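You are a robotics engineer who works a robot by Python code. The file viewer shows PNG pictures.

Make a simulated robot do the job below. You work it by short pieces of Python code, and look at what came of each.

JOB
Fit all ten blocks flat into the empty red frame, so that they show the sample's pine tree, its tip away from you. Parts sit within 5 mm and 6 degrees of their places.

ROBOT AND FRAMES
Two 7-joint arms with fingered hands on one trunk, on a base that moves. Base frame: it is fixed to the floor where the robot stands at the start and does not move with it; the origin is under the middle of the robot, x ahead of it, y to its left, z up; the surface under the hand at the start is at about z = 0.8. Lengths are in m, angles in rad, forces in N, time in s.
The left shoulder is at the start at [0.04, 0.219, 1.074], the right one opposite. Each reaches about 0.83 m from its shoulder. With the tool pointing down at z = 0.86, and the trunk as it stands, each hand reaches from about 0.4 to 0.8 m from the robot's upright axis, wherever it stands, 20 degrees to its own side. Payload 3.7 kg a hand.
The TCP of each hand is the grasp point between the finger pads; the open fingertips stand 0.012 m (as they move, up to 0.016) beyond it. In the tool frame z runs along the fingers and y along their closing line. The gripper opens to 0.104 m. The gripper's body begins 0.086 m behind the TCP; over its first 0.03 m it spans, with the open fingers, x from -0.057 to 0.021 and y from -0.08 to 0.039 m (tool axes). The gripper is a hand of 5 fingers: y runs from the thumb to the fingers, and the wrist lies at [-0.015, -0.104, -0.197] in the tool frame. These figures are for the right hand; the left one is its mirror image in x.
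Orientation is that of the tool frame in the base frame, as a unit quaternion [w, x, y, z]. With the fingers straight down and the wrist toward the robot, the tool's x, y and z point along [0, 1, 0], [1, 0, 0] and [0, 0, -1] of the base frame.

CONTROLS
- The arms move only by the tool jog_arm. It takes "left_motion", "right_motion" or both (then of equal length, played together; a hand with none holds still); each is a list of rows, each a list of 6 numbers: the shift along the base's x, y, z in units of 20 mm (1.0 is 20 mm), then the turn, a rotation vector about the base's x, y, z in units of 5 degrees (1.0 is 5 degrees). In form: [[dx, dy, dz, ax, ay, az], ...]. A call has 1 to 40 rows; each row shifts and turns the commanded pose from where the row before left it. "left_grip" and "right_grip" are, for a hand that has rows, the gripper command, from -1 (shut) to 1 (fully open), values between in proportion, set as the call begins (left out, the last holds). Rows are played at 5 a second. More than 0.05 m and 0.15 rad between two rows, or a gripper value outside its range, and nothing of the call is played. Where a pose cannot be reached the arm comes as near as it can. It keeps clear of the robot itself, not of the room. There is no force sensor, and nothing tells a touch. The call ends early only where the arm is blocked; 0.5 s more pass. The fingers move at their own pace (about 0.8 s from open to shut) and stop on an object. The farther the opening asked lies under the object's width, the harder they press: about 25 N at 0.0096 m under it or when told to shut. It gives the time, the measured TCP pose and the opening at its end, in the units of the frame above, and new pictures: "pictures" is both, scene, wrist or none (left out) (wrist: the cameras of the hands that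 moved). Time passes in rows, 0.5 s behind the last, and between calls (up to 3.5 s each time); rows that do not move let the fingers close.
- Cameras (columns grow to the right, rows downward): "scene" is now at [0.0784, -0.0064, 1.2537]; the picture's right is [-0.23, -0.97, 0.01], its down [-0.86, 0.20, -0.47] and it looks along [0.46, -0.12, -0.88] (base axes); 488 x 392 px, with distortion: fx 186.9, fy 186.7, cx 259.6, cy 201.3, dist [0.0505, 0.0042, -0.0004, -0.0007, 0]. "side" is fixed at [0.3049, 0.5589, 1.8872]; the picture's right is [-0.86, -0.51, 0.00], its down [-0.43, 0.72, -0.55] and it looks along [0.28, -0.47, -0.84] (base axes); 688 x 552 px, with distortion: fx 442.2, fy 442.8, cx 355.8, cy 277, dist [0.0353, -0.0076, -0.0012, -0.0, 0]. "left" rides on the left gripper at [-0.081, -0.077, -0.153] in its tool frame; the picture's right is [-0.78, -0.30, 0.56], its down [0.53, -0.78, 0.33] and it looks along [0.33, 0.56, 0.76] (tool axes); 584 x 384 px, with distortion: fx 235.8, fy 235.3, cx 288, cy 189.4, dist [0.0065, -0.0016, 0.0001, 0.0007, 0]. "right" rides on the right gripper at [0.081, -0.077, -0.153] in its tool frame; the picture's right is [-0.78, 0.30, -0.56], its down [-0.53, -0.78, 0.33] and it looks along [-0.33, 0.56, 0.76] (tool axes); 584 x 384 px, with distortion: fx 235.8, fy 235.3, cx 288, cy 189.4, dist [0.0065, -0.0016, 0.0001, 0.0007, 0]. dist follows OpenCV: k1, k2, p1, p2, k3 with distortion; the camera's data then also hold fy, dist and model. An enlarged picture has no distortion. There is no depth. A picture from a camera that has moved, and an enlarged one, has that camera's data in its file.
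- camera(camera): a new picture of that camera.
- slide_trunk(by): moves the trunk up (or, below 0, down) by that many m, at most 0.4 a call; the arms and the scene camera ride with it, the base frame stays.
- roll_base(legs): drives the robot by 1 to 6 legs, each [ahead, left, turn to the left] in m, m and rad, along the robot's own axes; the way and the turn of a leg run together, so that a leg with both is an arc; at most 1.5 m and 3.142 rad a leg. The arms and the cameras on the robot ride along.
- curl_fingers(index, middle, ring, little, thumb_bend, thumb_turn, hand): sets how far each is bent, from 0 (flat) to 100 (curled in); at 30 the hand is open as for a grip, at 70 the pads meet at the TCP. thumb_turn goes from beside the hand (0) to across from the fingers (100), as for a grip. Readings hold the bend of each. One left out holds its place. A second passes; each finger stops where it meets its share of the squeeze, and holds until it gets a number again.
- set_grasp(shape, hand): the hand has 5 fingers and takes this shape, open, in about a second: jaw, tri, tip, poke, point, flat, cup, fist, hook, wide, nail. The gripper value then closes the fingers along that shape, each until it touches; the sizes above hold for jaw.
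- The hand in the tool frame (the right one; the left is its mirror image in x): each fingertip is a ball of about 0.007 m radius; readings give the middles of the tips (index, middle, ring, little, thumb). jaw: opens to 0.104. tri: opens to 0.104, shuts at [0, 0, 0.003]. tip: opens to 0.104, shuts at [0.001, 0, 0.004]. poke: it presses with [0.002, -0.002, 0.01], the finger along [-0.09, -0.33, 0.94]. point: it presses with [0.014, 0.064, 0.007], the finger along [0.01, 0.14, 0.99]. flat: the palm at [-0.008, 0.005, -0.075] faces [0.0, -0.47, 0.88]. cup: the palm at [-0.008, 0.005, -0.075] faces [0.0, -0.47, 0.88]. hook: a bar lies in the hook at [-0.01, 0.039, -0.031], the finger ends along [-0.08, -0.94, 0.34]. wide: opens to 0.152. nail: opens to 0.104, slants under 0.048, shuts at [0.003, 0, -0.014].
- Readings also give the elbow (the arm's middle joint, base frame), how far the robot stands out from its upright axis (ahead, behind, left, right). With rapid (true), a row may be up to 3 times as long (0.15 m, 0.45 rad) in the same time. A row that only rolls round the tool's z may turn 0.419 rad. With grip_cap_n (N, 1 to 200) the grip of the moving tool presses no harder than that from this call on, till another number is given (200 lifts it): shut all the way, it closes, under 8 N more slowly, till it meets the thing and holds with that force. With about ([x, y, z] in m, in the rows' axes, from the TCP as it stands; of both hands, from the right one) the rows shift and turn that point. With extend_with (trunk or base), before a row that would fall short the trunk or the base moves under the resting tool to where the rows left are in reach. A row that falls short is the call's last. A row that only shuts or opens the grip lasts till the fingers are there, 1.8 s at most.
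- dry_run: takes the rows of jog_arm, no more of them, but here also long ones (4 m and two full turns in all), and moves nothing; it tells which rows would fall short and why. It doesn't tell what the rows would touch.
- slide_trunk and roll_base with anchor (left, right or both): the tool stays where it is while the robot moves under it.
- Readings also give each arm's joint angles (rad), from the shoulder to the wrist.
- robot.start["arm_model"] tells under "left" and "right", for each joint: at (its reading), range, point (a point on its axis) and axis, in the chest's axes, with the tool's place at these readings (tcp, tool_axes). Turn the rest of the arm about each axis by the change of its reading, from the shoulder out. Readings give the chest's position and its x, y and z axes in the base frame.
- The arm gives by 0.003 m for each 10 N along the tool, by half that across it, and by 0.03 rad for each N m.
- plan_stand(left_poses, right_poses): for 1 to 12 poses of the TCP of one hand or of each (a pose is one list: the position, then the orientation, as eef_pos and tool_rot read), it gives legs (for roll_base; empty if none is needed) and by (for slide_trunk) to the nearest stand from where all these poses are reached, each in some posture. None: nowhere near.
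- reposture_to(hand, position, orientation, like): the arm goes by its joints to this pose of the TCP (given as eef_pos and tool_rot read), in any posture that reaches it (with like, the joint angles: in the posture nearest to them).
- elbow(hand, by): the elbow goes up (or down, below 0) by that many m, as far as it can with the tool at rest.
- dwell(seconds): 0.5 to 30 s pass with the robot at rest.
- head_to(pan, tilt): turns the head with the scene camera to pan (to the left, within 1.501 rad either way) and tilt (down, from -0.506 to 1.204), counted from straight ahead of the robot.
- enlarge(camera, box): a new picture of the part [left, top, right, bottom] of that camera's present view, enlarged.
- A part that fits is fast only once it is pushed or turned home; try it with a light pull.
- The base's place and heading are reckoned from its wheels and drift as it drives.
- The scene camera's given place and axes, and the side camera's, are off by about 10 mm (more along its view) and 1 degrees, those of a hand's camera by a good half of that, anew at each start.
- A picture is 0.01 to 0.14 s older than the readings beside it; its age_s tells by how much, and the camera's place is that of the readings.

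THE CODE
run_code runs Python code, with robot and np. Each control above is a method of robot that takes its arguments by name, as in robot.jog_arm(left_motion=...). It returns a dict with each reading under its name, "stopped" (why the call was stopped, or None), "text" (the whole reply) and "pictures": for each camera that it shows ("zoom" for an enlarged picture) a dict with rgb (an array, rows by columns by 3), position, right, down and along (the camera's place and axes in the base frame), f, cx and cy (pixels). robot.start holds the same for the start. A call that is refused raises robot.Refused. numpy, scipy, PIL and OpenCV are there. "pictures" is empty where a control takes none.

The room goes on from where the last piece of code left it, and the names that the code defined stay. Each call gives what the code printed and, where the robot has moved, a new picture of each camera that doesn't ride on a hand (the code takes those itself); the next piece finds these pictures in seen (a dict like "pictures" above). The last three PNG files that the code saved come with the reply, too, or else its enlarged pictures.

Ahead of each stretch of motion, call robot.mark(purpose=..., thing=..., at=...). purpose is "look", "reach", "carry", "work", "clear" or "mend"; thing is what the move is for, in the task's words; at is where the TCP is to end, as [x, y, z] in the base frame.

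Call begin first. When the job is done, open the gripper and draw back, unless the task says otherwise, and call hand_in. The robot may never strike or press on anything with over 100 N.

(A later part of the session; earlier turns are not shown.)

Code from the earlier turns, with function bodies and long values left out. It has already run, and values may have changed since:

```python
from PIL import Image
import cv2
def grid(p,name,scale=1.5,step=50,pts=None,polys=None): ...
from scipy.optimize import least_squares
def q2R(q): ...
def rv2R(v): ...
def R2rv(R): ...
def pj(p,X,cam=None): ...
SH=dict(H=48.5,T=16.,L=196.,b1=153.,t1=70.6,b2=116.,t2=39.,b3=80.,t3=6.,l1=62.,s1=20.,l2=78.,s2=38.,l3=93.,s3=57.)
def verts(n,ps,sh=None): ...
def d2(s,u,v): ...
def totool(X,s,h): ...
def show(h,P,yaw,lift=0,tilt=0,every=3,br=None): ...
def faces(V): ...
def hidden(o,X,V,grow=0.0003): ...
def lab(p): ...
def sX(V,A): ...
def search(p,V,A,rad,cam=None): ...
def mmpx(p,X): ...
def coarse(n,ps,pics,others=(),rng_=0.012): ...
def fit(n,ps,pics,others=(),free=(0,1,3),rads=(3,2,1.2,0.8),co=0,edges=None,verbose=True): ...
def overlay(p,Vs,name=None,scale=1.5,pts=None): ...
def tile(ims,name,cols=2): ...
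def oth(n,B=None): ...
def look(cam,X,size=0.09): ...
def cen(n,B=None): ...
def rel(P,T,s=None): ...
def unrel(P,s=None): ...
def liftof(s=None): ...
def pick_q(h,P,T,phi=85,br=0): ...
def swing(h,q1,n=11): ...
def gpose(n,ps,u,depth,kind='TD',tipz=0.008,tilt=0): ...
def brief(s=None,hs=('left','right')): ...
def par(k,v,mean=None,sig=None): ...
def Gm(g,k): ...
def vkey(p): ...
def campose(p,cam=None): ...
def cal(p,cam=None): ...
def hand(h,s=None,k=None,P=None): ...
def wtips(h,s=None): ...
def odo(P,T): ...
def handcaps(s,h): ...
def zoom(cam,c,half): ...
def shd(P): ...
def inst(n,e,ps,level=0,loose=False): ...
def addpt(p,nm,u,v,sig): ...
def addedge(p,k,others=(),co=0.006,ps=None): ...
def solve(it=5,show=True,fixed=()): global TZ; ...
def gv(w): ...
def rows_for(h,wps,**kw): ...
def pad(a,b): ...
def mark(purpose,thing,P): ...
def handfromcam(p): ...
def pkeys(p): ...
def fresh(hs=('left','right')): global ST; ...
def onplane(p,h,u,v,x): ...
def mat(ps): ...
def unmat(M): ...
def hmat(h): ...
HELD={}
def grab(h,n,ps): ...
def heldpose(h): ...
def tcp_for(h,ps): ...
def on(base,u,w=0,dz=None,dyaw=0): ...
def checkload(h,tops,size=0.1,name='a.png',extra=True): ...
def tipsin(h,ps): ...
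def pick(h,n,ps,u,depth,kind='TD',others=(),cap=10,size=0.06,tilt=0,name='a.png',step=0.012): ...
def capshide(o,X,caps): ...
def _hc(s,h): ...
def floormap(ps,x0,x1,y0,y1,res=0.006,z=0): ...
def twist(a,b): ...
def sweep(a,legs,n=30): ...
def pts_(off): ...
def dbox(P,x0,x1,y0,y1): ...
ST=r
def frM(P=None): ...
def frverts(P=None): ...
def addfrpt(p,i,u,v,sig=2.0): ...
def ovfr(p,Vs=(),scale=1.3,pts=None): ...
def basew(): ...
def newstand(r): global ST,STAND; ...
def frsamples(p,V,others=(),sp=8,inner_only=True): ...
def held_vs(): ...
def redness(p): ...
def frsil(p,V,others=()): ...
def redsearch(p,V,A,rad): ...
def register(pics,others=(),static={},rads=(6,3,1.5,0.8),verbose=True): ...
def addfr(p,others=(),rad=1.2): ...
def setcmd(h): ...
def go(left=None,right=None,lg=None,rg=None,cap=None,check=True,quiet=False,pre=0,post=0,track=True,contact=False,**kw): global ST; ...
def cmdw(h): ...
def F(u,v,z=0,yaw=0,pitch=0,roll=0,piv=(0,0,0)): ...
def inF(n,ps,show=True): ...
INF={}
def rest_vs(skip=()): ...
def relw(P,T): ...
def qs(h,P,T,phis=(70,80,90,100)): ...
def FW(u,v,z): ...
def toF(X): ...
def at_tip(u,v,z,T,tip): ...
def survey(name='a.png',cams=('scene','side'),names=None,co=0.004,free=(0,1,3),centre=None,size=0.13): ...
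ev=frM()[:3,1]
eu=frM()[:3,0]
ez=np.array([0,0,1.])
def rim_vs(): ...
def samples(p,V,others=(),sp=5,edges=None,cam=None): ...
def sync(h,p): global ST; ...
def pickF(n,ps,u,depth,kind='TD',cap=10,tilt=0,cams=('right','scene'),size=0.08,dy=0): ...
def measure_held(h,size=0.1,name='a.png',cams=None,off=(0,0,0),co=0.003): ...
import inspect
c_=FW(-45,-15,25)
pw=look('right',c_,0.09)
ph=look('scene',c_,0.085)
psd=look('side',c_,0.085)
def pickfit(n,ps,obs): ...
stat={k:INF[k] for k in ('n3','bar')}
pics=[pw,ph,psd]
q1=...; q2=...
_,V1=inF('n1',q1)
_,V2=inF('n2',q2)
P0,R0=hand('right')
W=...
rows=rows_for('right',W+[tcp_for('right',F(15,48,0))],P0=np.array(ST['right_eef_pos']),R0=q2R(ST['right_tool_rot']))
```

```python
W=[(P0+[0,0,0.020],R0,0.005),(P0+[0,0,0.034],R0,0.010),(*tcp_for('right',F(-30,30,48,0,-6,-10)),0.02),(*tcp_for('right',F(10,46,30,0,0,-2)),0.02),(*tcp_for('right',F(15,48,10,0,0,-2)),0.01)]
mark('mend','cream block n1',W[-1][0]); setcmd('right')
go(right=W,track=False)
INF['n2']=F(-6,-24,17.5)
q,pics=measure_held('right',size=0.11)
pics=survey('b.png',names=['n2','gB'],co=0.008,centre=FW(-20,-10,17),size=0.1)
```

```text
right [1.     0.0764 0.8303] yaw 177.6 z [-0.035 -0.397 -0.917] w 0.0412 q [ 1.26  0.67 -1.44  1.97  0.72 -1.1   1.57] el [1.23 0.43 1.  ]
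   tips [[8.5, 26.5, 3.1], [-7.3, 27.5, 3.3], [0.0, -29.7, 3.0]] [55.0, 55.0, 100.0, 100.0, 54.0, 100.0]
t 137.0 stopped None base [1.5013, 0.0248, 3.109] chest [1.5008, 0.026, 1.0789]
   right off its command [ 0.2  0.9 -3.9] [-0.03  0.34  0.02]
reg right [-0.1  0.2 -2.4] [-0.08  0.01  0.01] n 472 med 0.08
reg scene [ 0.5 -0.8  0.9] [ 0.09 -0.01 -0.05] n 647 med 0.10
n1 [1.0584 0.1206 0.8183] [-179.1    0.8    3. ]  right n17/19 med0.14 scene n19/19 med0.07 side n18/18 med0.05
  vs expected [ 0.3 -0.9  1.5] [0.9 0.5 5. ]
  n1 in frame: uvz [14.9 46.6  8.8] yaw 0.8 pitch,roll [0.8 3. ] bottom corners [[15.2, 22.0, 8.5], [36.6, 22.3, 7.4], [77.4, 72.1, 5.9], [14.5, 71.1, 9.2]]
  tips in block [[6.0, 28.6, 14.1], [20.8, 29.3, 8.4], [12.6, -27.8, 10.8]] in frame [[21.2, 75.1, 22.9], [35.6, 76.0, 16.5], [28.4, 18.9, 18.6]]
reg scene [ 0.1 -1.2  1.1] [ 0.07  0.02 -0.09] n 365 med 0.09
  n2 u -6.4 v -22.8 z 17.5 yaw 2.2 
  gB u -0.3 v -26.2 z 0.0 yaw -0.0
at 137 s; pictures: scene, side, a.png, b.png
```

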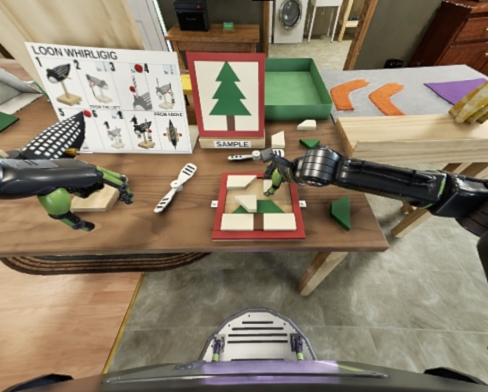

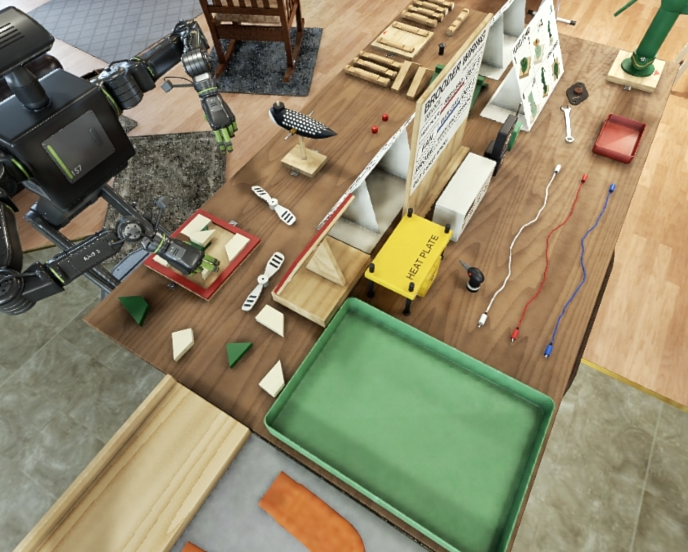

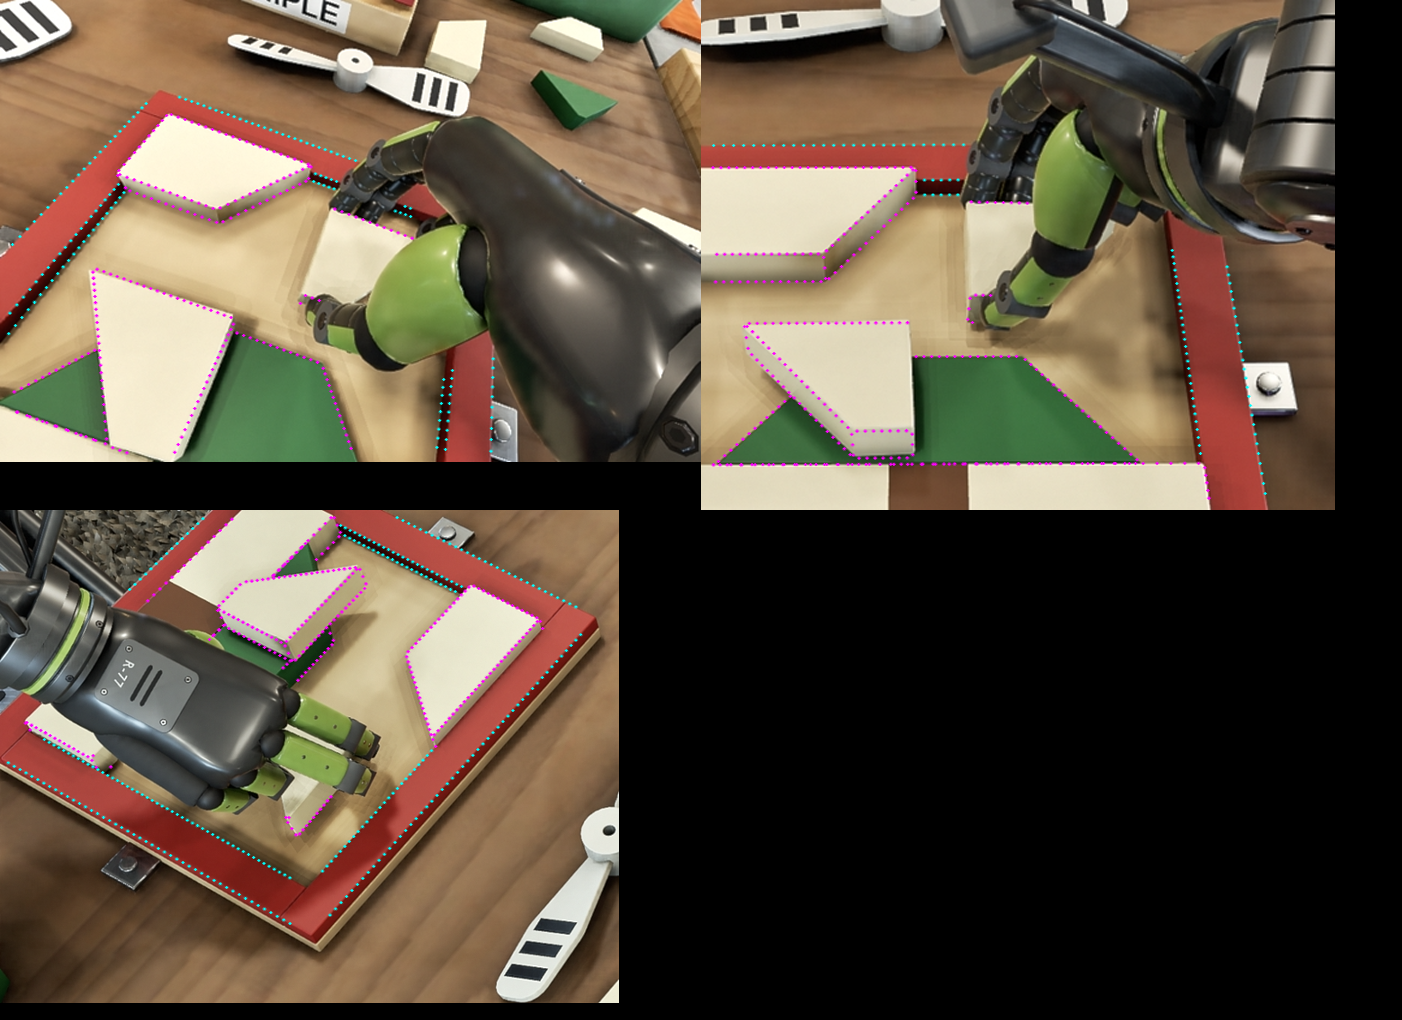

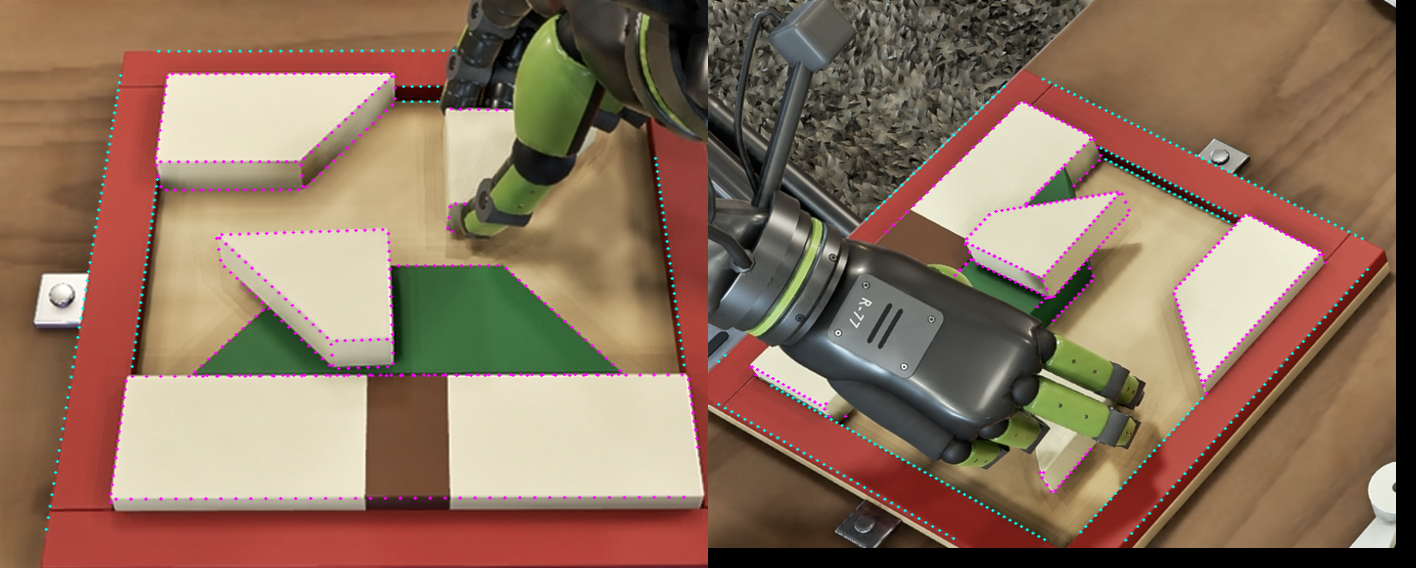

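```python
P,T=tcp_for('right',F(15,46.8,0.6,0.5,0.3,1))
mark('mend','cream block n1',P)
go(right=[(P,T,0.005)],track=False,contact=True)
INF['n1']=F(15,46.8,0); HELD.pop('right')
go(right=[],rg=gv(0.058))
Pg,Tg=gpose('n2',INF['n2'],-0.0155,0.0045,'TD',tipz=0.0037)
Pc,Tc=hand('right')
Tm=rv2R(0.6*R2rv(Tg@Tc.T))@Tc
W=[(Pc-0.022*Tc[:,2]+[0,0,0.004],Tc,0.013),(FW(12,15,68),Tm,0.02),(Pg+[0,0,0.030],Tg,0.02),(Pg+[0,0,0.020],Tg,0.01)]
mark('reach','cream block n2',Pg)
go(right=W,track=False)
pics=survey('a.png',cams=('right','scene','side'),names=['n1','n2'],co=0.004,centre=FW(-5,5,20),size=0.1); sync('right',pics[0])
print((tipsin('right',INF['n2'])*1000).round(1).tolist())
```

```text
right [1.0004 0.0761 0.823 ] yaw 176.9 z [-0.032 -0.364 -0.931] w 0.0412 q [ 1.26  0.65 -1.46  1.95  0.71 -1.13  1.57] el [1.22 0.43 1.  ]
   tips [[8.5, 26.5, 3.1], [-7.3, 27.5, 3.3], [0.0, -29.7, 3.0]] [55.0, 55.0, 100.0, 100.0, 54.0, 100.0]
t 137.7 stopped None base [1.5013, 0.0248, 3.109] chest [1.5007, 0.0256, 1.0789]
   right off its command [-0.4  0.4 -3.1] [ 0.04  0.27 -0.31]
right [1.0007 0.0761 0.8228] yaw 177.0 z [-0.032 -0.364 -0.931] w 0.0576 q [ 1.26  0.65 -1.46  1.96  0.71 -1.13  1.57] el [1.22 0.43 1.  ]
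   tips [[9.9, 36.5, 3.9], [-7.5, 36.1, 4.5], [0.0, -37.5, 2.8]] [48.0, 48.0, 97.0, 98.0, 48.0, 100.0]
t 139.0 stopped None base [1.5013, 0.0248, 3.109] chest [1.5008, 0.0257, 1.0789]
right [1.072  0.0218 0.8647] yaw -179.7 z [ 0.001 -0.002 -1.   ] w 0.058 q [ 1.51  0.3  -1.55  2.02  0.88 -1.66  1.65] el [1.16 0.33 1.05]
   tips [[9.9, 36.5, 3.9], [-7.5, 36.1, 4.5], [0.0, -37.5, 2.8]] [48.0, 48.0, 95.0, 97.0, 48.0, 100.0]
t 141.3 stopped None base [1.5013, 0.0248, 3.109] chest [1.5005, 0.0247, 1.0722]
   right off its command [ 0.2 -0.4 -3. ] [-0.07  0.3  -0.19]
reg right [-0.3 -0.3 -0.6] [-0.08  0.02 -0.04] n 208 med 0.09
reg scene [0.2 0.2 0.2] [ 0.15  0.02 -0.08] n 189 med 0.10
  n1 u 14.4 v 47.0 z 0.0 yaw 0.1 
  n2 u -6.1 v -22.5 z 17.5 yaw 2.2 
[[-26.6, 35.9, 33.5], [-9.2, 35.4, 32.9], [-16.9, -38.1, 34.8]]
at 141 s; pictures: scene, side, a.png
```

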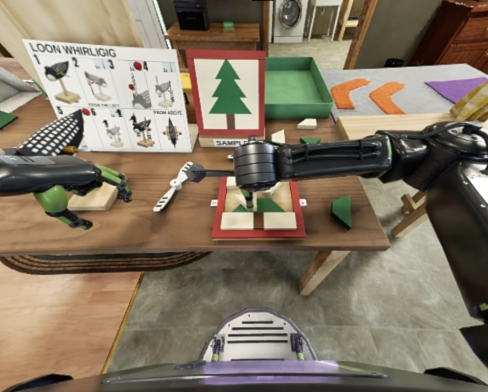

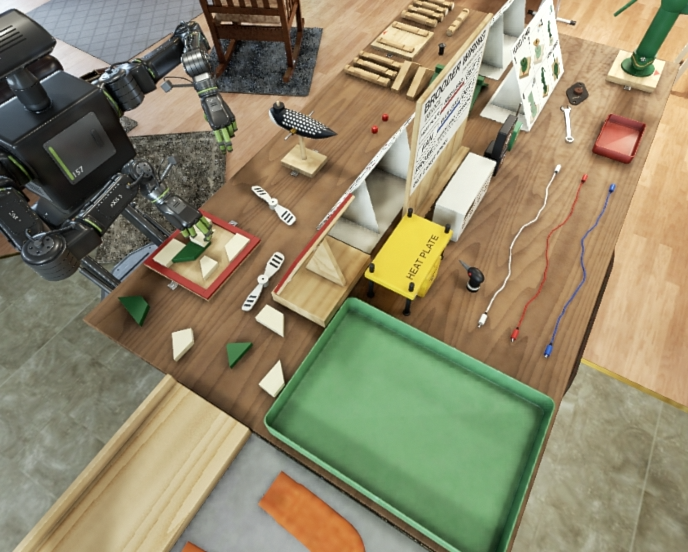

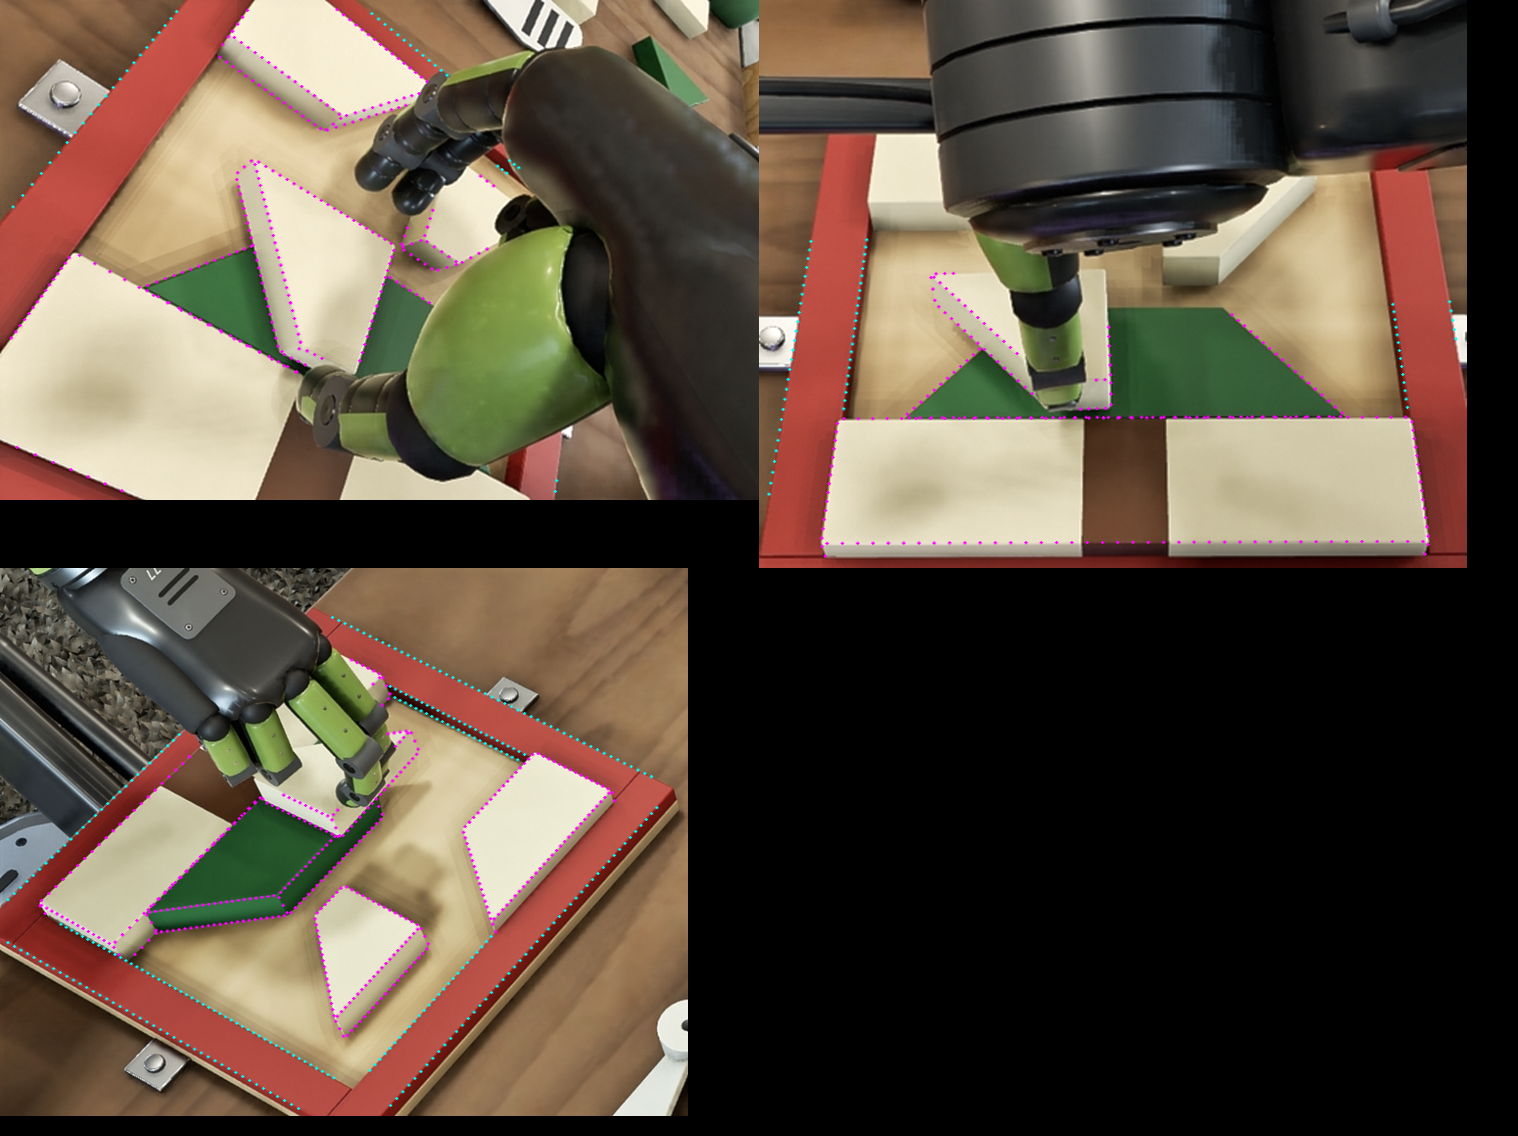

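```python
q=pickF('n2',INF['n2'],-0.0145,0.0045,dy=0.0007)
inF('n2',q)
```

```text
right [1.0723 0.0228 0.8418] yaw -179.7 z [ 0.003 -0.002 -1.   ] w 0.058 q [ 1.47  0.31 -1.58  2.02  0.83 -1.63  1.66] el [1.16 0.34 1.04]
   tips [[9.9, 36.5, 3.9], [-7.5, 36.1, 4.5], [0.0, -37.5, 2.8]] [48.0, 48.0, 95.0, 97.0, 48.0, 100.0]
t 142.4 stopped None base [1.5013, 0.0248, 3.109] chest [1.5005, 0.0245, 1.0722]
   right off its command [ 1.7 -1.1 -3.2] [-0.09 -0.06 -0.27]
n2 [1.1275 0.0998 0.827 ] [-177.8    0.     0. ]  right n125/126 med0.10 scene n14/14 med0.85
  moved [-0.  0.] tips [[-25.1, 35.3, 12.0], [-7.7, 34.9, 11.4], [-15.2, -38.7, 13.3]]
right [1.0721 0.0229 0.8412] yaw -179.7 z [ 0.002 -0.003 -1.   ] w 0.0444 q [ 1.47  0.31 -1.58  2.02  0.83 -1.63  1.66] el [1.16 0.33 1.04]
   tips [[8.5, 28.9, 3.9], [-9.2, 28.7, 3.7], [0.2, -31.1, 3.4]] [53.0, 53.0, 99.0, 100.0, 54.0, 100.0]
t 143.9 stopped None base [1.5013, 0.0248, 3.109] chest [1.5006, 0.0244, 1.0722]
n2 [1.1293 0.0997 0.827 ] [-177.9    0.     0. ]  right n113/114 med0.13 scene n15/15 med0.79
  moved [ 1.7 -0.1] tips [[-24.5, 29.1, 11.9], [-6.8, 29.0, 12.1], [-16.1, -30.9, 12.5]]
  n2 in frame: uvz [ -6.2 -24.3  17.5] yaw 2.0 pitch,roll [0. 0.] bottom corners [[-26.7, -49.6, 17.5], [-5.3, -48.8, 17.5], [-7.0, 0.3, 17.5], [-70.0, -1.9, 17.5]]
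at 144 s; pictures: scene, side, a.png
```

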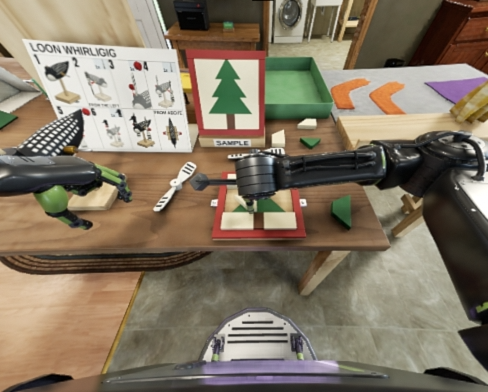

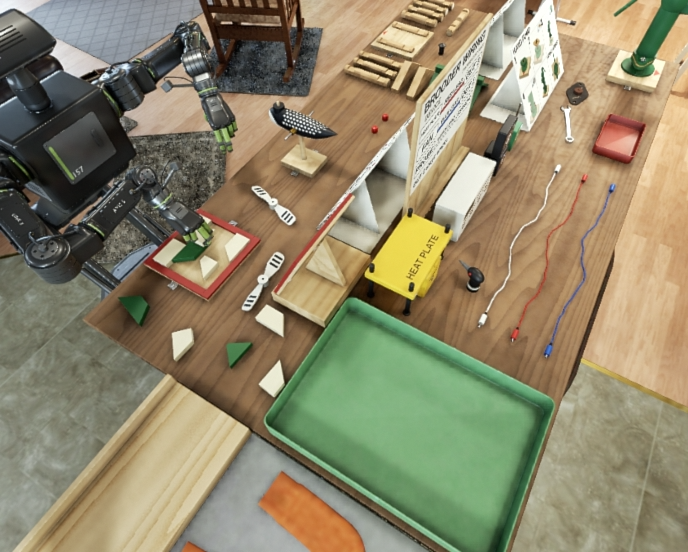

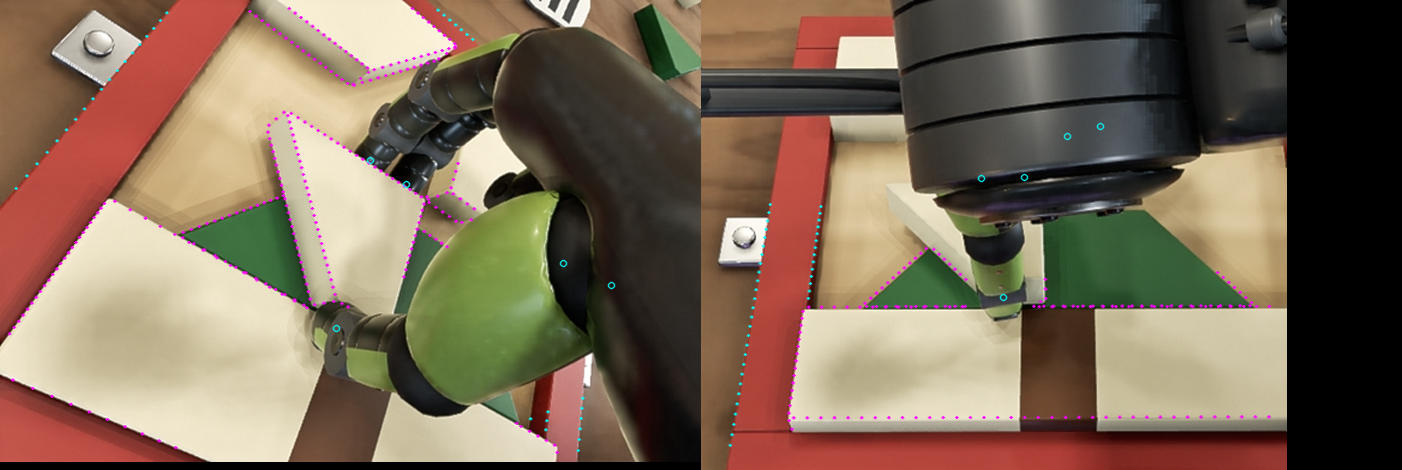

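```python
ED=[(0,1),(1,2),(2,3),(3,0),(0,4)]
def axes_of(V):
    E=np.array([V[b]-V[a] for a,b in ED]); E/=np.linalg.norm(E,axis=1)[:,None]
    N=np.vstack([np.cross(E[:4],E[4]),E[4]]); return E,N
def sep(A,B):
    EA,NA=axes_of(A); EB,NB=axes_of(B); X=np.cross(EA[:,None],EB[None]).reshape(-1,3); n=np.linalg.norm(X,axis=1); X=X[n>1e-3]/n[n>1e-3,None]
    D=np.vstack([NA,NB,X]); a=A@D.T; b=B@D.T; return np.maximum(b.min(0)-a.max(0),a.min(0)-b.max(0)).max()
def pdist(X,V):
    ez_=V[0]-V[4]; T_=np.linalg.norm(ez_); ez_/=T_; z=(X-V[4])@ez_; dz=max(-z,z-T_); Y=X-z*ez_; ins=True; d=9e9
    for i in range(4):
        a,b=V[4+i],V[4+(i+1)%4]; t=np.clip((Y-a)@(b-a)/((b-a)@(b-a)),0,1); d=min(d,np.linalg.norm(Y-a-t*(b-a))); ins&=np.cross(b-a,Y-a)@ez_>0
    return max(dz,-d) if ins else np.hypot(d,max(dz,0))
def boxF(u0,u1,v0,v1,z0,z1): return np.array([FW(u,v,z) for z in (z1,z0) for u,v in ((u0,v0),(u1,v0),(u1,v1),(u0,v1))])
def obstacles():
    O={k:verts(k,v) for k,v in INF.items()}
    O.update(rimL=boxF(-122,-100.3,-122,122,-8,9.1),rimR=boxF(100.3,122,-122,122,-8,9.1),rimN=boxF(-122,122,-122,-100.3,-8,9.1),rimF=boxF(-122,122,100.3,122,-8,9.1),floor=boxF(-122,122,-122,122,-8,0)); return O
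def clr(W,h='right',tips=None,lim=6,start=True,n=8):
    """least gaps (mm) of the held block and the fingertips, for each leg of the path"""
    O=obstacles(); tp=np.array(ST[h+'_fingertips'])[[0,1,4]] if tips is None else np.array(tips); W=([hand(h)] if start else [W[0]])+list(W)
    for i in range(1,len(W)):
        m={}
        for a in np.linspace(0,1,n+1)[1:]:
            P=W[i-1][0]*(1-a)+W[i][0]*a; R=rv2R(a*R2rv(W[i][1]@W[i-1][1].T))@W[i-1][1]; M=np.eye(4); M[:3,:3]=R; M[:3,3]=P
            for k,V in O.items():
                if h in HELD: m[('blk',k)]=min(m.get(('blk',k),9),sep(verts(HELD[h][0],unmat(M@HELD[h][1])),V))
                for nm,t in zip(('idx','mid','th'),tp): m[(nm,k)]=min(m.get((nm,k),9),pdist(P+R@t,V)-0.007)
        print(' leg',i,' '.join('%s/%s %.1f'%(*k,v*1000) for k,v in sorted(m.items(),key=lambda a:a[1]) if v*1000<lim))
far=(0,SH['H']/2,0); near=(0,-SH['H']/2,0)
W=[(*tcp_for('right',F(-3,-24,28,2)),0.011),(*tcp_for('right',F(70,-17,27,0,-9,0,far)),0.022),(*tcp_for('right',F(95,-15,22,0,-13,0,far)),0.015),(*tcp_for('right',F(96.5,-15,9,0,-13,0,far)),0.008)]
clr(W+[tcp_for('right',F(97.5,-20,0.3,0,-13,0,far)),tcp_for('right',F(99,-27.6,0.3,0,-13,0,far))])
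mark('carry','cream block n2',tcp_for('right',F(99,-27.6,0.3,0,-13,0,far))[0])
go(right=W,track=False)
q,pics=measure_held('right',size=0.1)
```

```text
leg 1 blk/bar 1.7 blk/gB 1.7
 leg 2 
 leg 3 
 leg 4 blk/rimR 3.8 blk/gB 4.9
 leg 5 blk/floor 0.3 th/bar 2.1 blk/rimR 2.8 mid/rimR 2.8 th/gB 3.1 blk/gB 3.3 idx/floor 3.9 mid/floor 4.1
 leg 6 blk/gB -0.6 blk/bar 0.1 blk/floor 0.3 th/bar 0.9 blk/rimR 1.3 mid/rimR 1.4 th/gB 2.6 idx/floor 3.9 mid/floor 4.1
right [1.0599 0.1268 0.8407] yaw 178.6 z [ 0.224 -0.004 -0.975] w 0.0439 q [ 1.46  0.61 -1.5   1.99  1.08 -1.53  1.37] el [1.2  0.42 1.05]
   tips [[8.7, 29.0, 4.1], [-9.2, 28.7, 3.7], [0.2, -31.1, 3.4]] [53.0, 53.0, 100.0, 100.0, 54.0, 100.0]
t 146.1 stopped None base [1.5013, 0.0248, 3.109] chest [1.5001, 0.0246, 1.0726]
   right off its command [-0.4 -0.3 -0.6] [0.18 0.19 0.14]
reg right [-0.6  0.4 -1.8] [ 0.05 -0.04 -0.01] n 372 med 0.08
reg scene [ 0.4 -1.1  0.8] [ 0.05 -0.   -0.04] n 568 med 0.09
n2 [1.1176 0.2028 0.8264] [-178.9  -12.2   -0.5]  right n97/97 med0.08 scene n67/69 med0.07 side n21/22 med0.06
  vs expected [-0.2 -0.1  0.3] [ 0.7  0.6 -0.4]
  n2 in frame: uvz [ 97.  -12.7  16.8] yaw 1.0 pitch,roll [-12.2  -0.5] bottom corners [[76.0, -37.1, 21.9], [97.4, -36.7, 22.0], [96.5, 11.3, 11.6], [33.6, 10.1, 11.1]]
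  tips in block [[-24.2, 29.5, 11.2], [-6.3, 29.0, 11.5], [-16.2, -30.7, 12.6]] in frame [[72.1, 18.0, 21.4], [90.0, 18.0, 21.8], [81.1, -40.3, 35.5]]
at 146 s; pictures: scene, side, a.png
```

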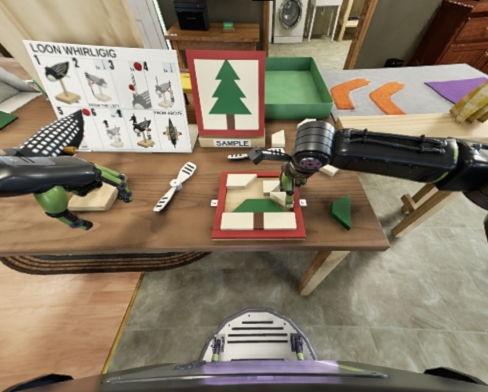

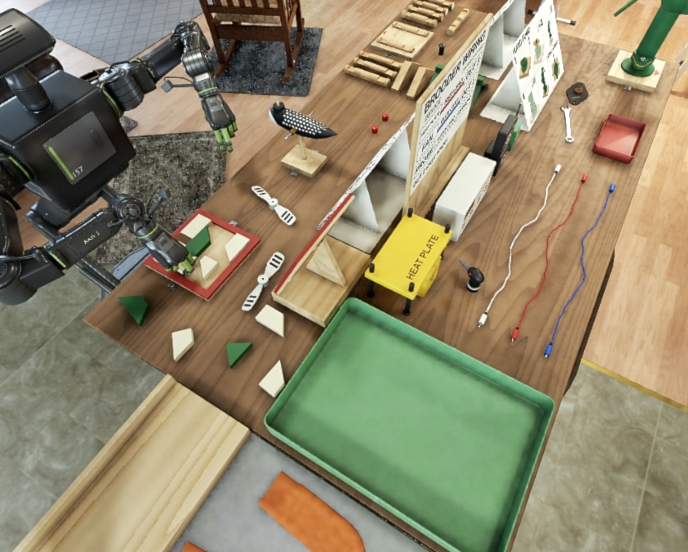

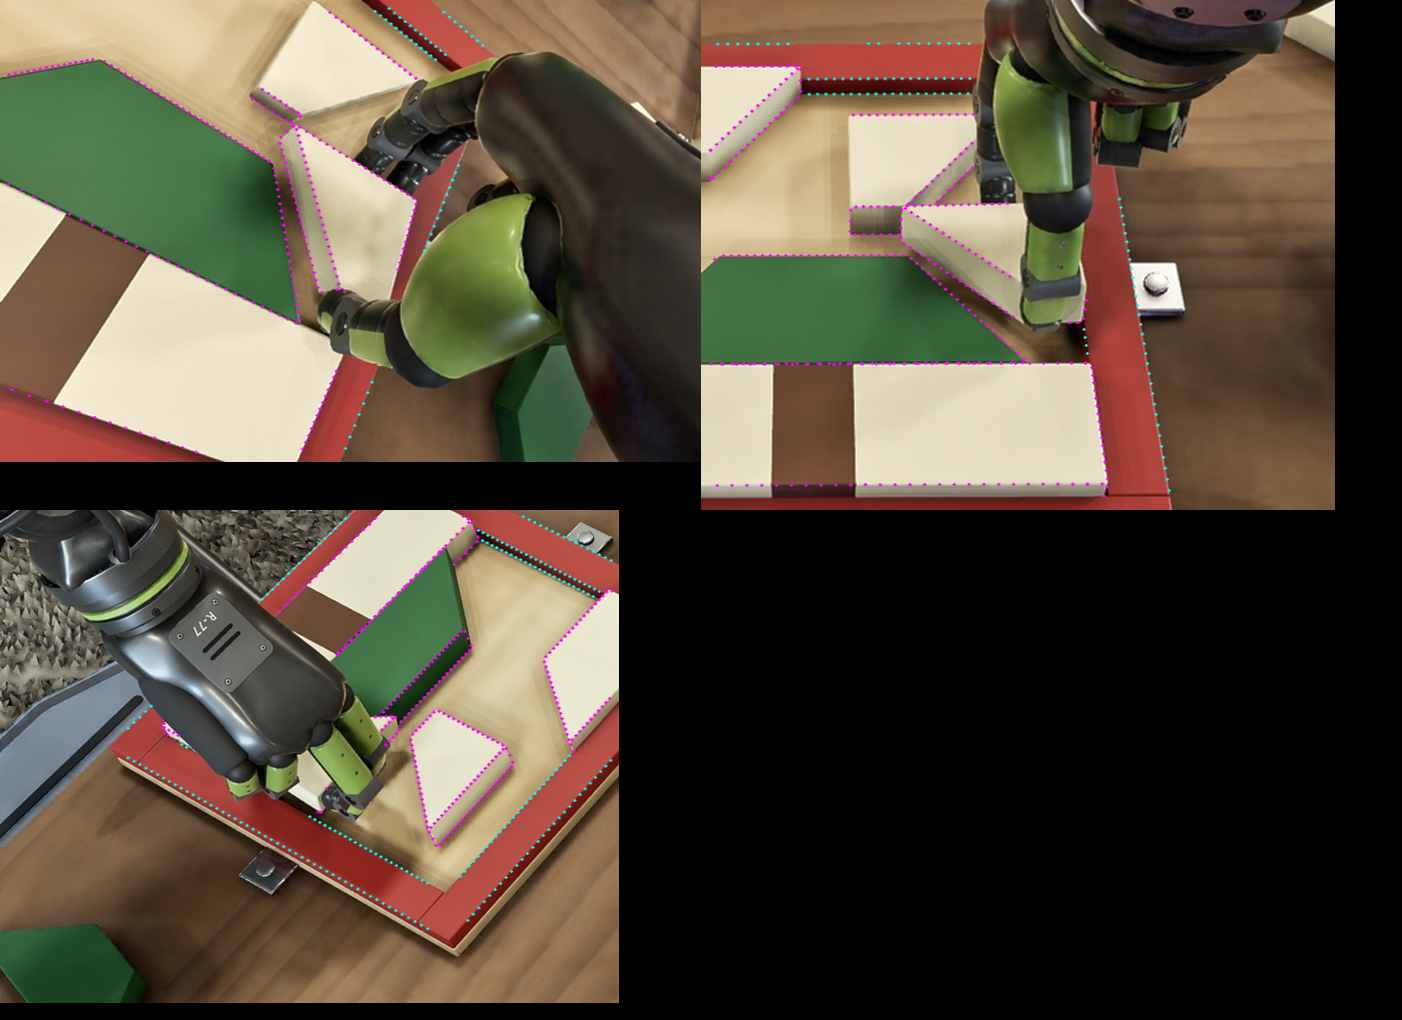

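```python
W=[(*tcp_for('right',F(97.5,-18,3,0,-13.5,0,far)),0.008),(*tcp_for('right',F(98.3,-22,1.0,0,-13.5,0,far)),0.005),(*tcp_for('right',F(99.1,-26.3,0.7,0,-13.5,0,far)),0.004)]
clr(W); go(right=W,track=False,contact=True)
q,pics=measure_held('right',size=0.1)
```

```text
leg 1 blk/rimR 2.8 mid/rimR 3.0 blk/floor 3.0 blk/gB 4.6 idx/floor 5.8
 leg 2 blk/floor 1.0 mid/rimR 1.6 blk/rimR 2.0 th/bar 2.5 blk/gB 2.5 idx/floor 3.8 th/gB 3.9 mid/floor 4.1 blk/bar 5.8
 leg 3 blk/gB 0.3 blk/floor 0.7 mid/rimR 0.7 blk/rimR 1.2 blk/bar 1.5 th/bar 1.8 idx/floor 3.5 th/gB 3.6 mid/floor 3.8
right [1.0725 0.1265 0.8286] yaw 177.7 z [ 0.251 -0.017 -0.968] w 0.0439 q [ 1.44  0.63 -1.5   2.02  1.08 -1.53  1.4 ] el [1.21 0.43 1.04]
   tips [[8.7, 29.0, 4.1], [-9.2, 28.7, 3.7], [0.2, -31.1, 3.4]] [53.0, 53.0, 100.0, 100.0, 54.0, 100.0]
t 147.5 stopped None base [1.5013, 0.0248, 3.109] chest [1.5002, 0.0245, 1.0726]
   right off its command [-0.1 -1.2 -1.4] [ 0.12 -0.22  0.21]
reg right [ 1.2  1.4 -1.8] [0.09 0.07 0.01] n 337 med 0.08
reg scene [ 0.3 -1.3  0.8] [ 0.03  0.02 -0.03] n 465 med 0.08
n2 [1.1308 0.2045 0.8156] [-180.1  -14.3   -0.2]  right n66/66 med0.07 scene n40/41 med0.06 side n16/19 med0.06
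  vs expected [ 0.2 -0.3  0.4] [-0.2 -0.5 -0.1]
  n2 in frame: uvz [ 98.7 -25.9   6. ] yaw -0.2 pitch,roll [-14.3  -0.2] bottom corners [[77.2, -49.7, 12.0], [98.6, -49.7, 12.1], [98.8, -2.1, -0.0], [35.8, -1.9, -0.2]]
  tips in block [[-24.0, 29.6, 11.2], [-6.1, 29.2, 11.4], [-15.8, -30.6, 12.0]] in frame [[74.7, 5.6, 9.5], [92.6, 5.2, 9.8], [82.8, -52.5, 25.2]]
at 147 s; pictures: scene, side, a.png
```

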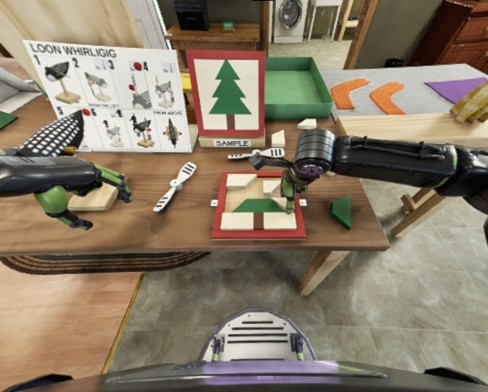

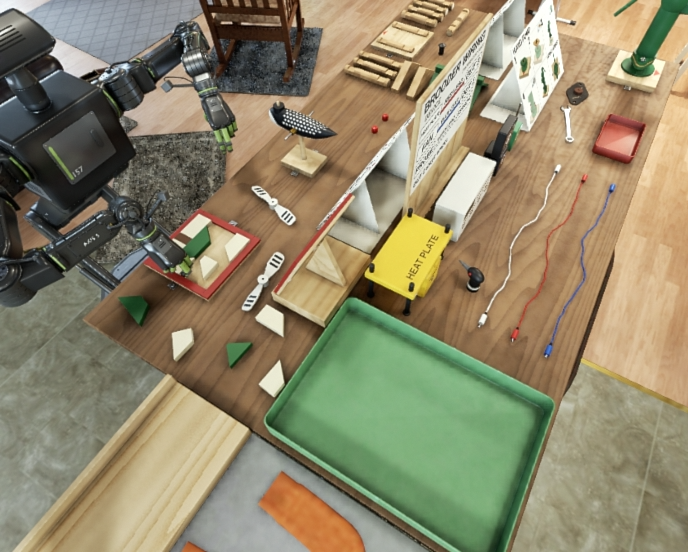

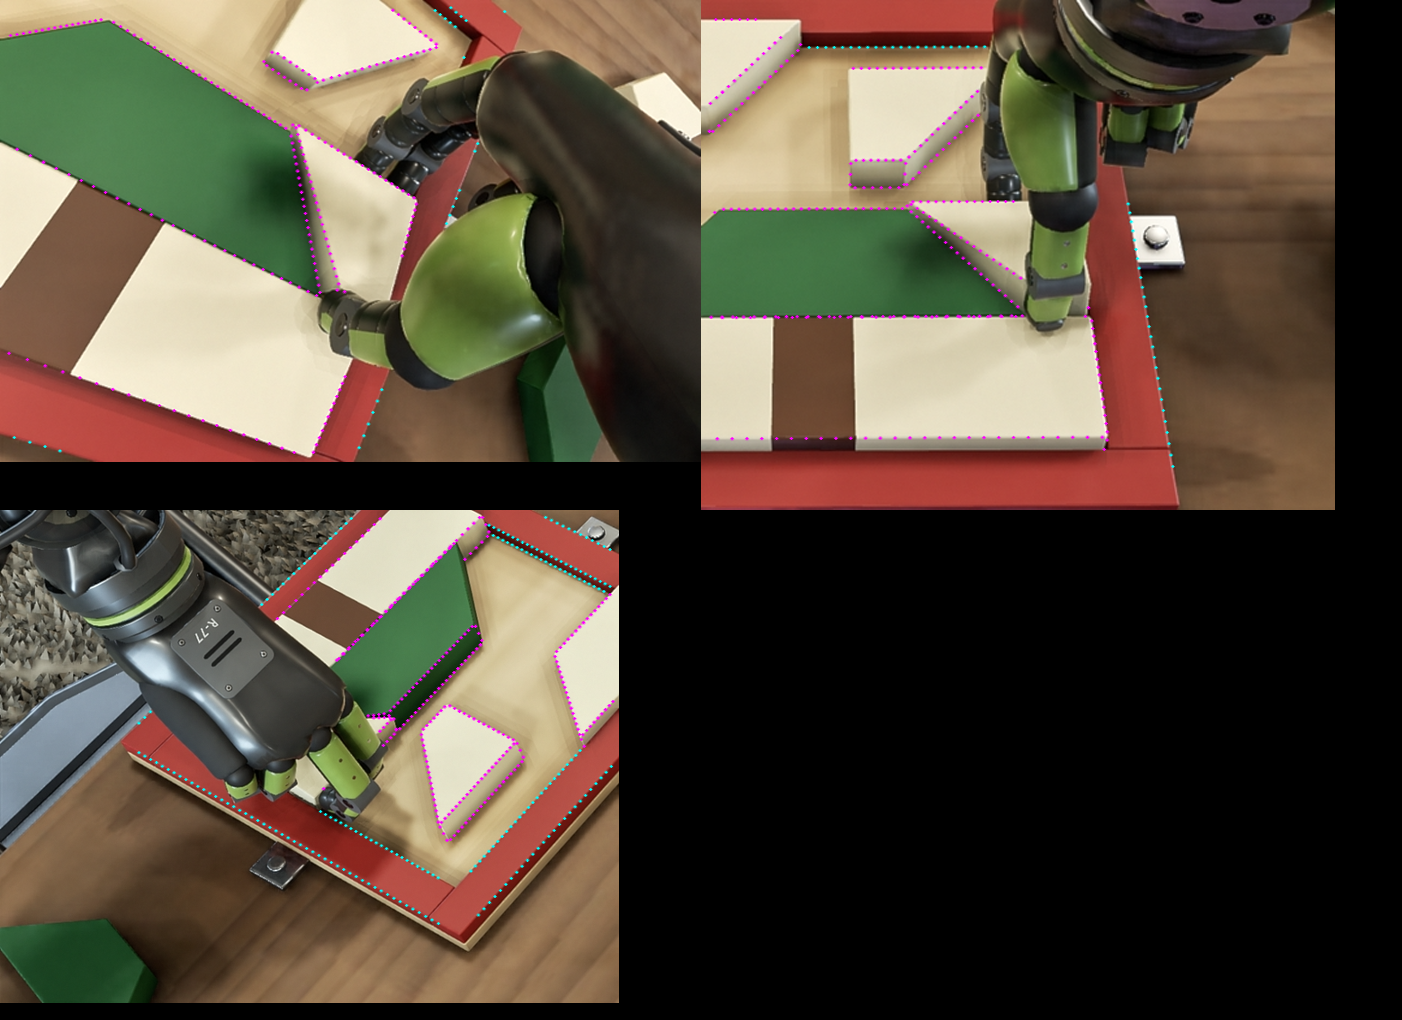

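```python
mark('clear','cream block n2',hand('right')[0])
go(right=[],rg=gv(0.057)); HELD.pop('right'); INF['n2']=F(98.8,-26.3,0)
pics=survey('a.png',cams=('right','scene','side'),names=['n2'],co=0.003,centre=FW(60,-15,15),size=0.1,free=range(6)); sync('right',pics[0]); inF('n2',INF['n2']);
```

```text
right [1.0725 0.1264 0.8287] yaw 177.7 z [ 0.252 -0.017 -0.968] w 0.0576 q [ 1.44  0.63 -1.5   2.02  1.08 -1.53  1.4 ] el [1.21 0.43 1.04]
   tips [[8.8, 35.8, 4.3], [-8.7, 36.0, 4.1], [0.0, -36.8, 3.9]] [48.0, 48.0, 96.0, 98.0, 48.0, 100.0]
t 148.8 stopped None base [1.5013, 0.0248, 3.109] chest [1.5002, 0.0245, 1.0726]
reg right [ 1.   1.3 -1.9] [ 0.1   0.13 -0.01] n 165 med 0.11
reg scene [ 0.1 -0.   0.3] [ 0.14  0.03 -0.  ] n 184 med 0.06
  n2 u 99.1 v -23.9 z -0.7 yaw 1.4 [0.1 0.5]
  n2 in frame: uvz [ 99.1 -23.9  -0.7] yaw 1.4 pitch,roll [0.1 0.5] bottom corners [[78.2, -49.0, -0.5], [99.6, -48.5, -0.7], [98.5, 0.7, -0.7], [35.5, -0.8, -0.1]]
at 149 s; pictures: scene, side, a.png
```

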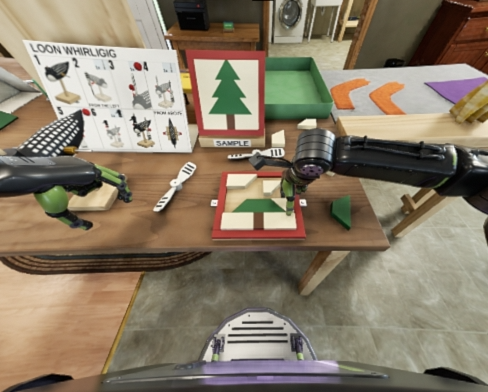

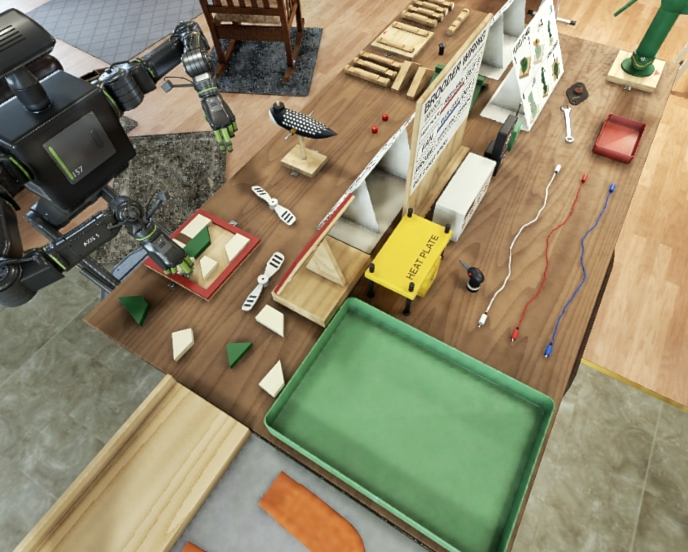

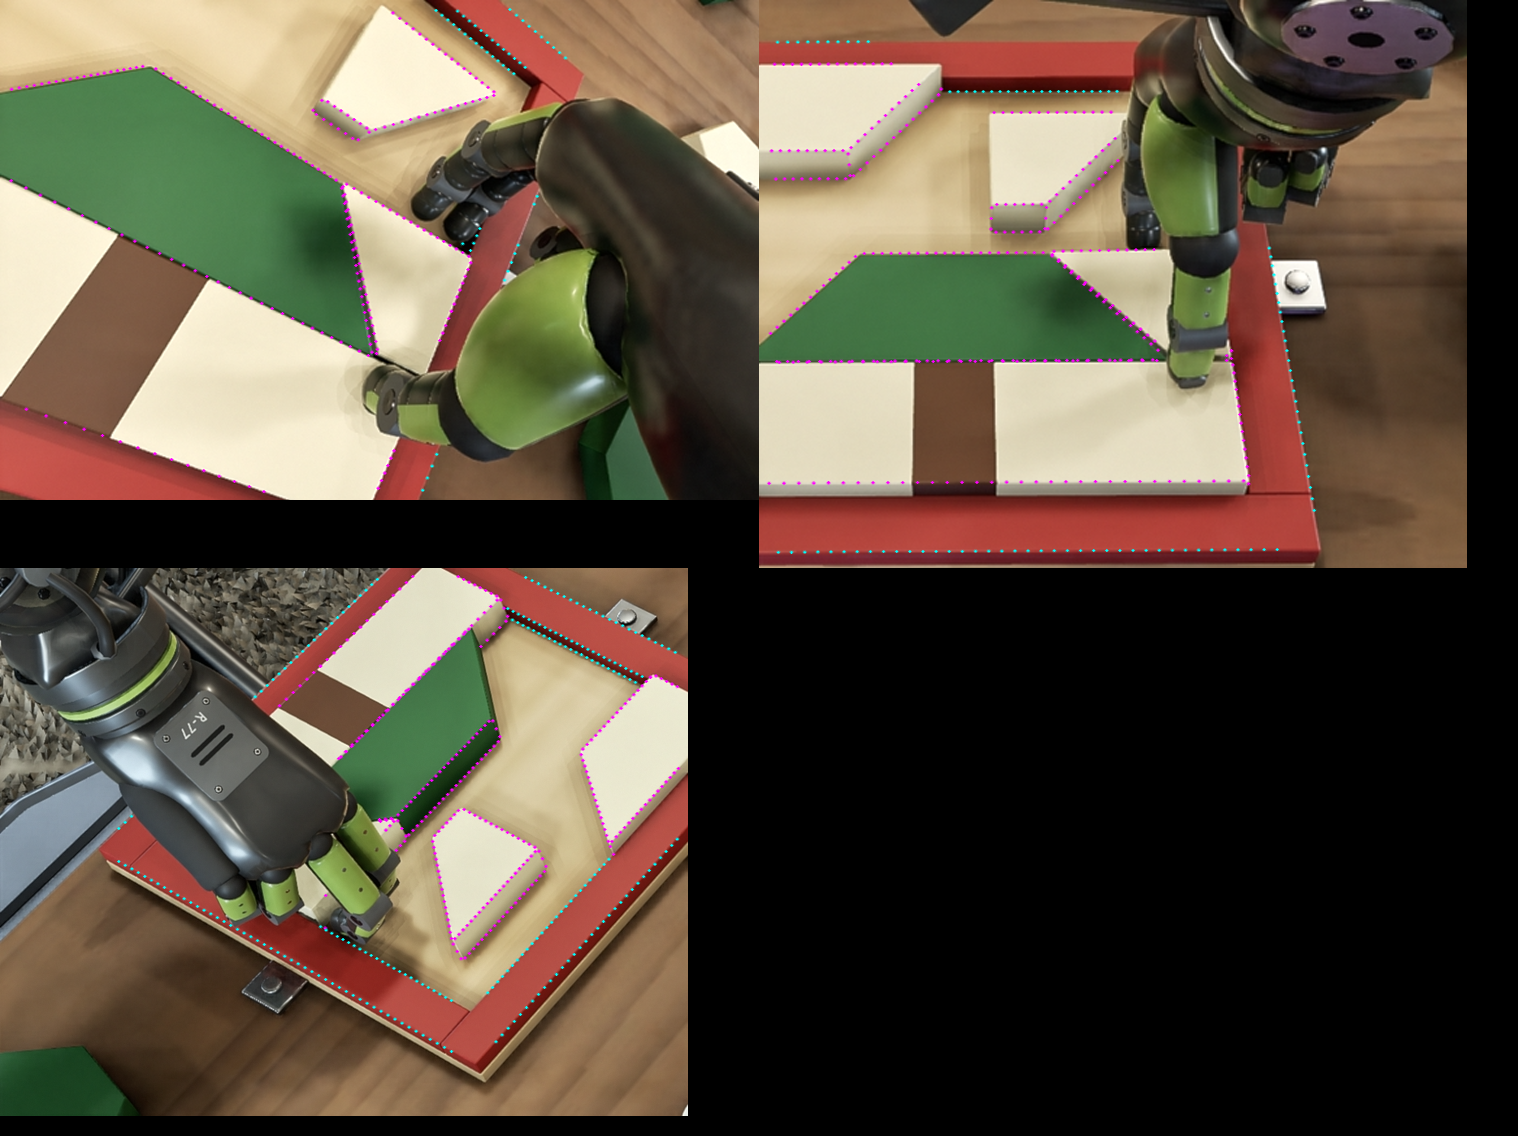

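```python
Pc,Tc=hand('right'); print(toF(wtips('right')[[0,1,4]]).round(1))
tv=toF(wtips('right')[[0,1]])[:,1].mean(); d=(4.0-tv)/1000
P1=Pc+d*ev+0.002*ez-0.0008*eu
mark('work','cream block n2',P1)
go(right=[(P1,Tc,0.004)],track=False,contact=True)
INF['n2']=F(99,-26.3,0)
pics=survey('b.png',cams=('right','scene','side'),names=['n2'],co=0.003,centre=FW(60,-15,15),size=0.1); sync('right',pics[0]); print(toF(wtips('right')[[0,1,4]]).round(1))
```

```text
[[ 74.5  12.2   7.7]
 [ 92.   12.2   7.8]
 [ 82.7 -58.1  26.2]]
right [1.0809 0.1265 0.8324] yaw 177.7 z [ 0.25  -0.018 -0.968] w 0.0585 q [ 1.44  0.64 -1.5   2.05  1.08 -1.55  1.42] el [1.21 0.43 1.04]
   tips [[8.8, 35.8, 4.3], [-8.8, 37.1, 4.1], [0.0, -36.8, 3.9]] [47.0, 47.0, 95.0, 96.0, 48.0, 100.0]
t 149.9 stopped None base [1.5012, 0.0248, 3.109] chest [1.5, 0.0246, 1.0726]
   right off its command [ 0.2 -0.4  0.2] [ 0.04 -0.17  0.15]
reg right [-0.   1.3 -0.9] [ 0.09  0.21 -0.04] n 183 med 0.10
reg scene [0.2 0.1 0.3] [0.15 0.03 0.01] n 177 med 0.10
  n2 u 98.9 v -26.2 z 0.0 yaw -0.0 
[[ 74.7   3.8  10.3]
 [ 92.3   4.9  10. ]
 [ 82.9 -66.5  28.6]]
at 150 s; pictures: scene, side, b.png
```

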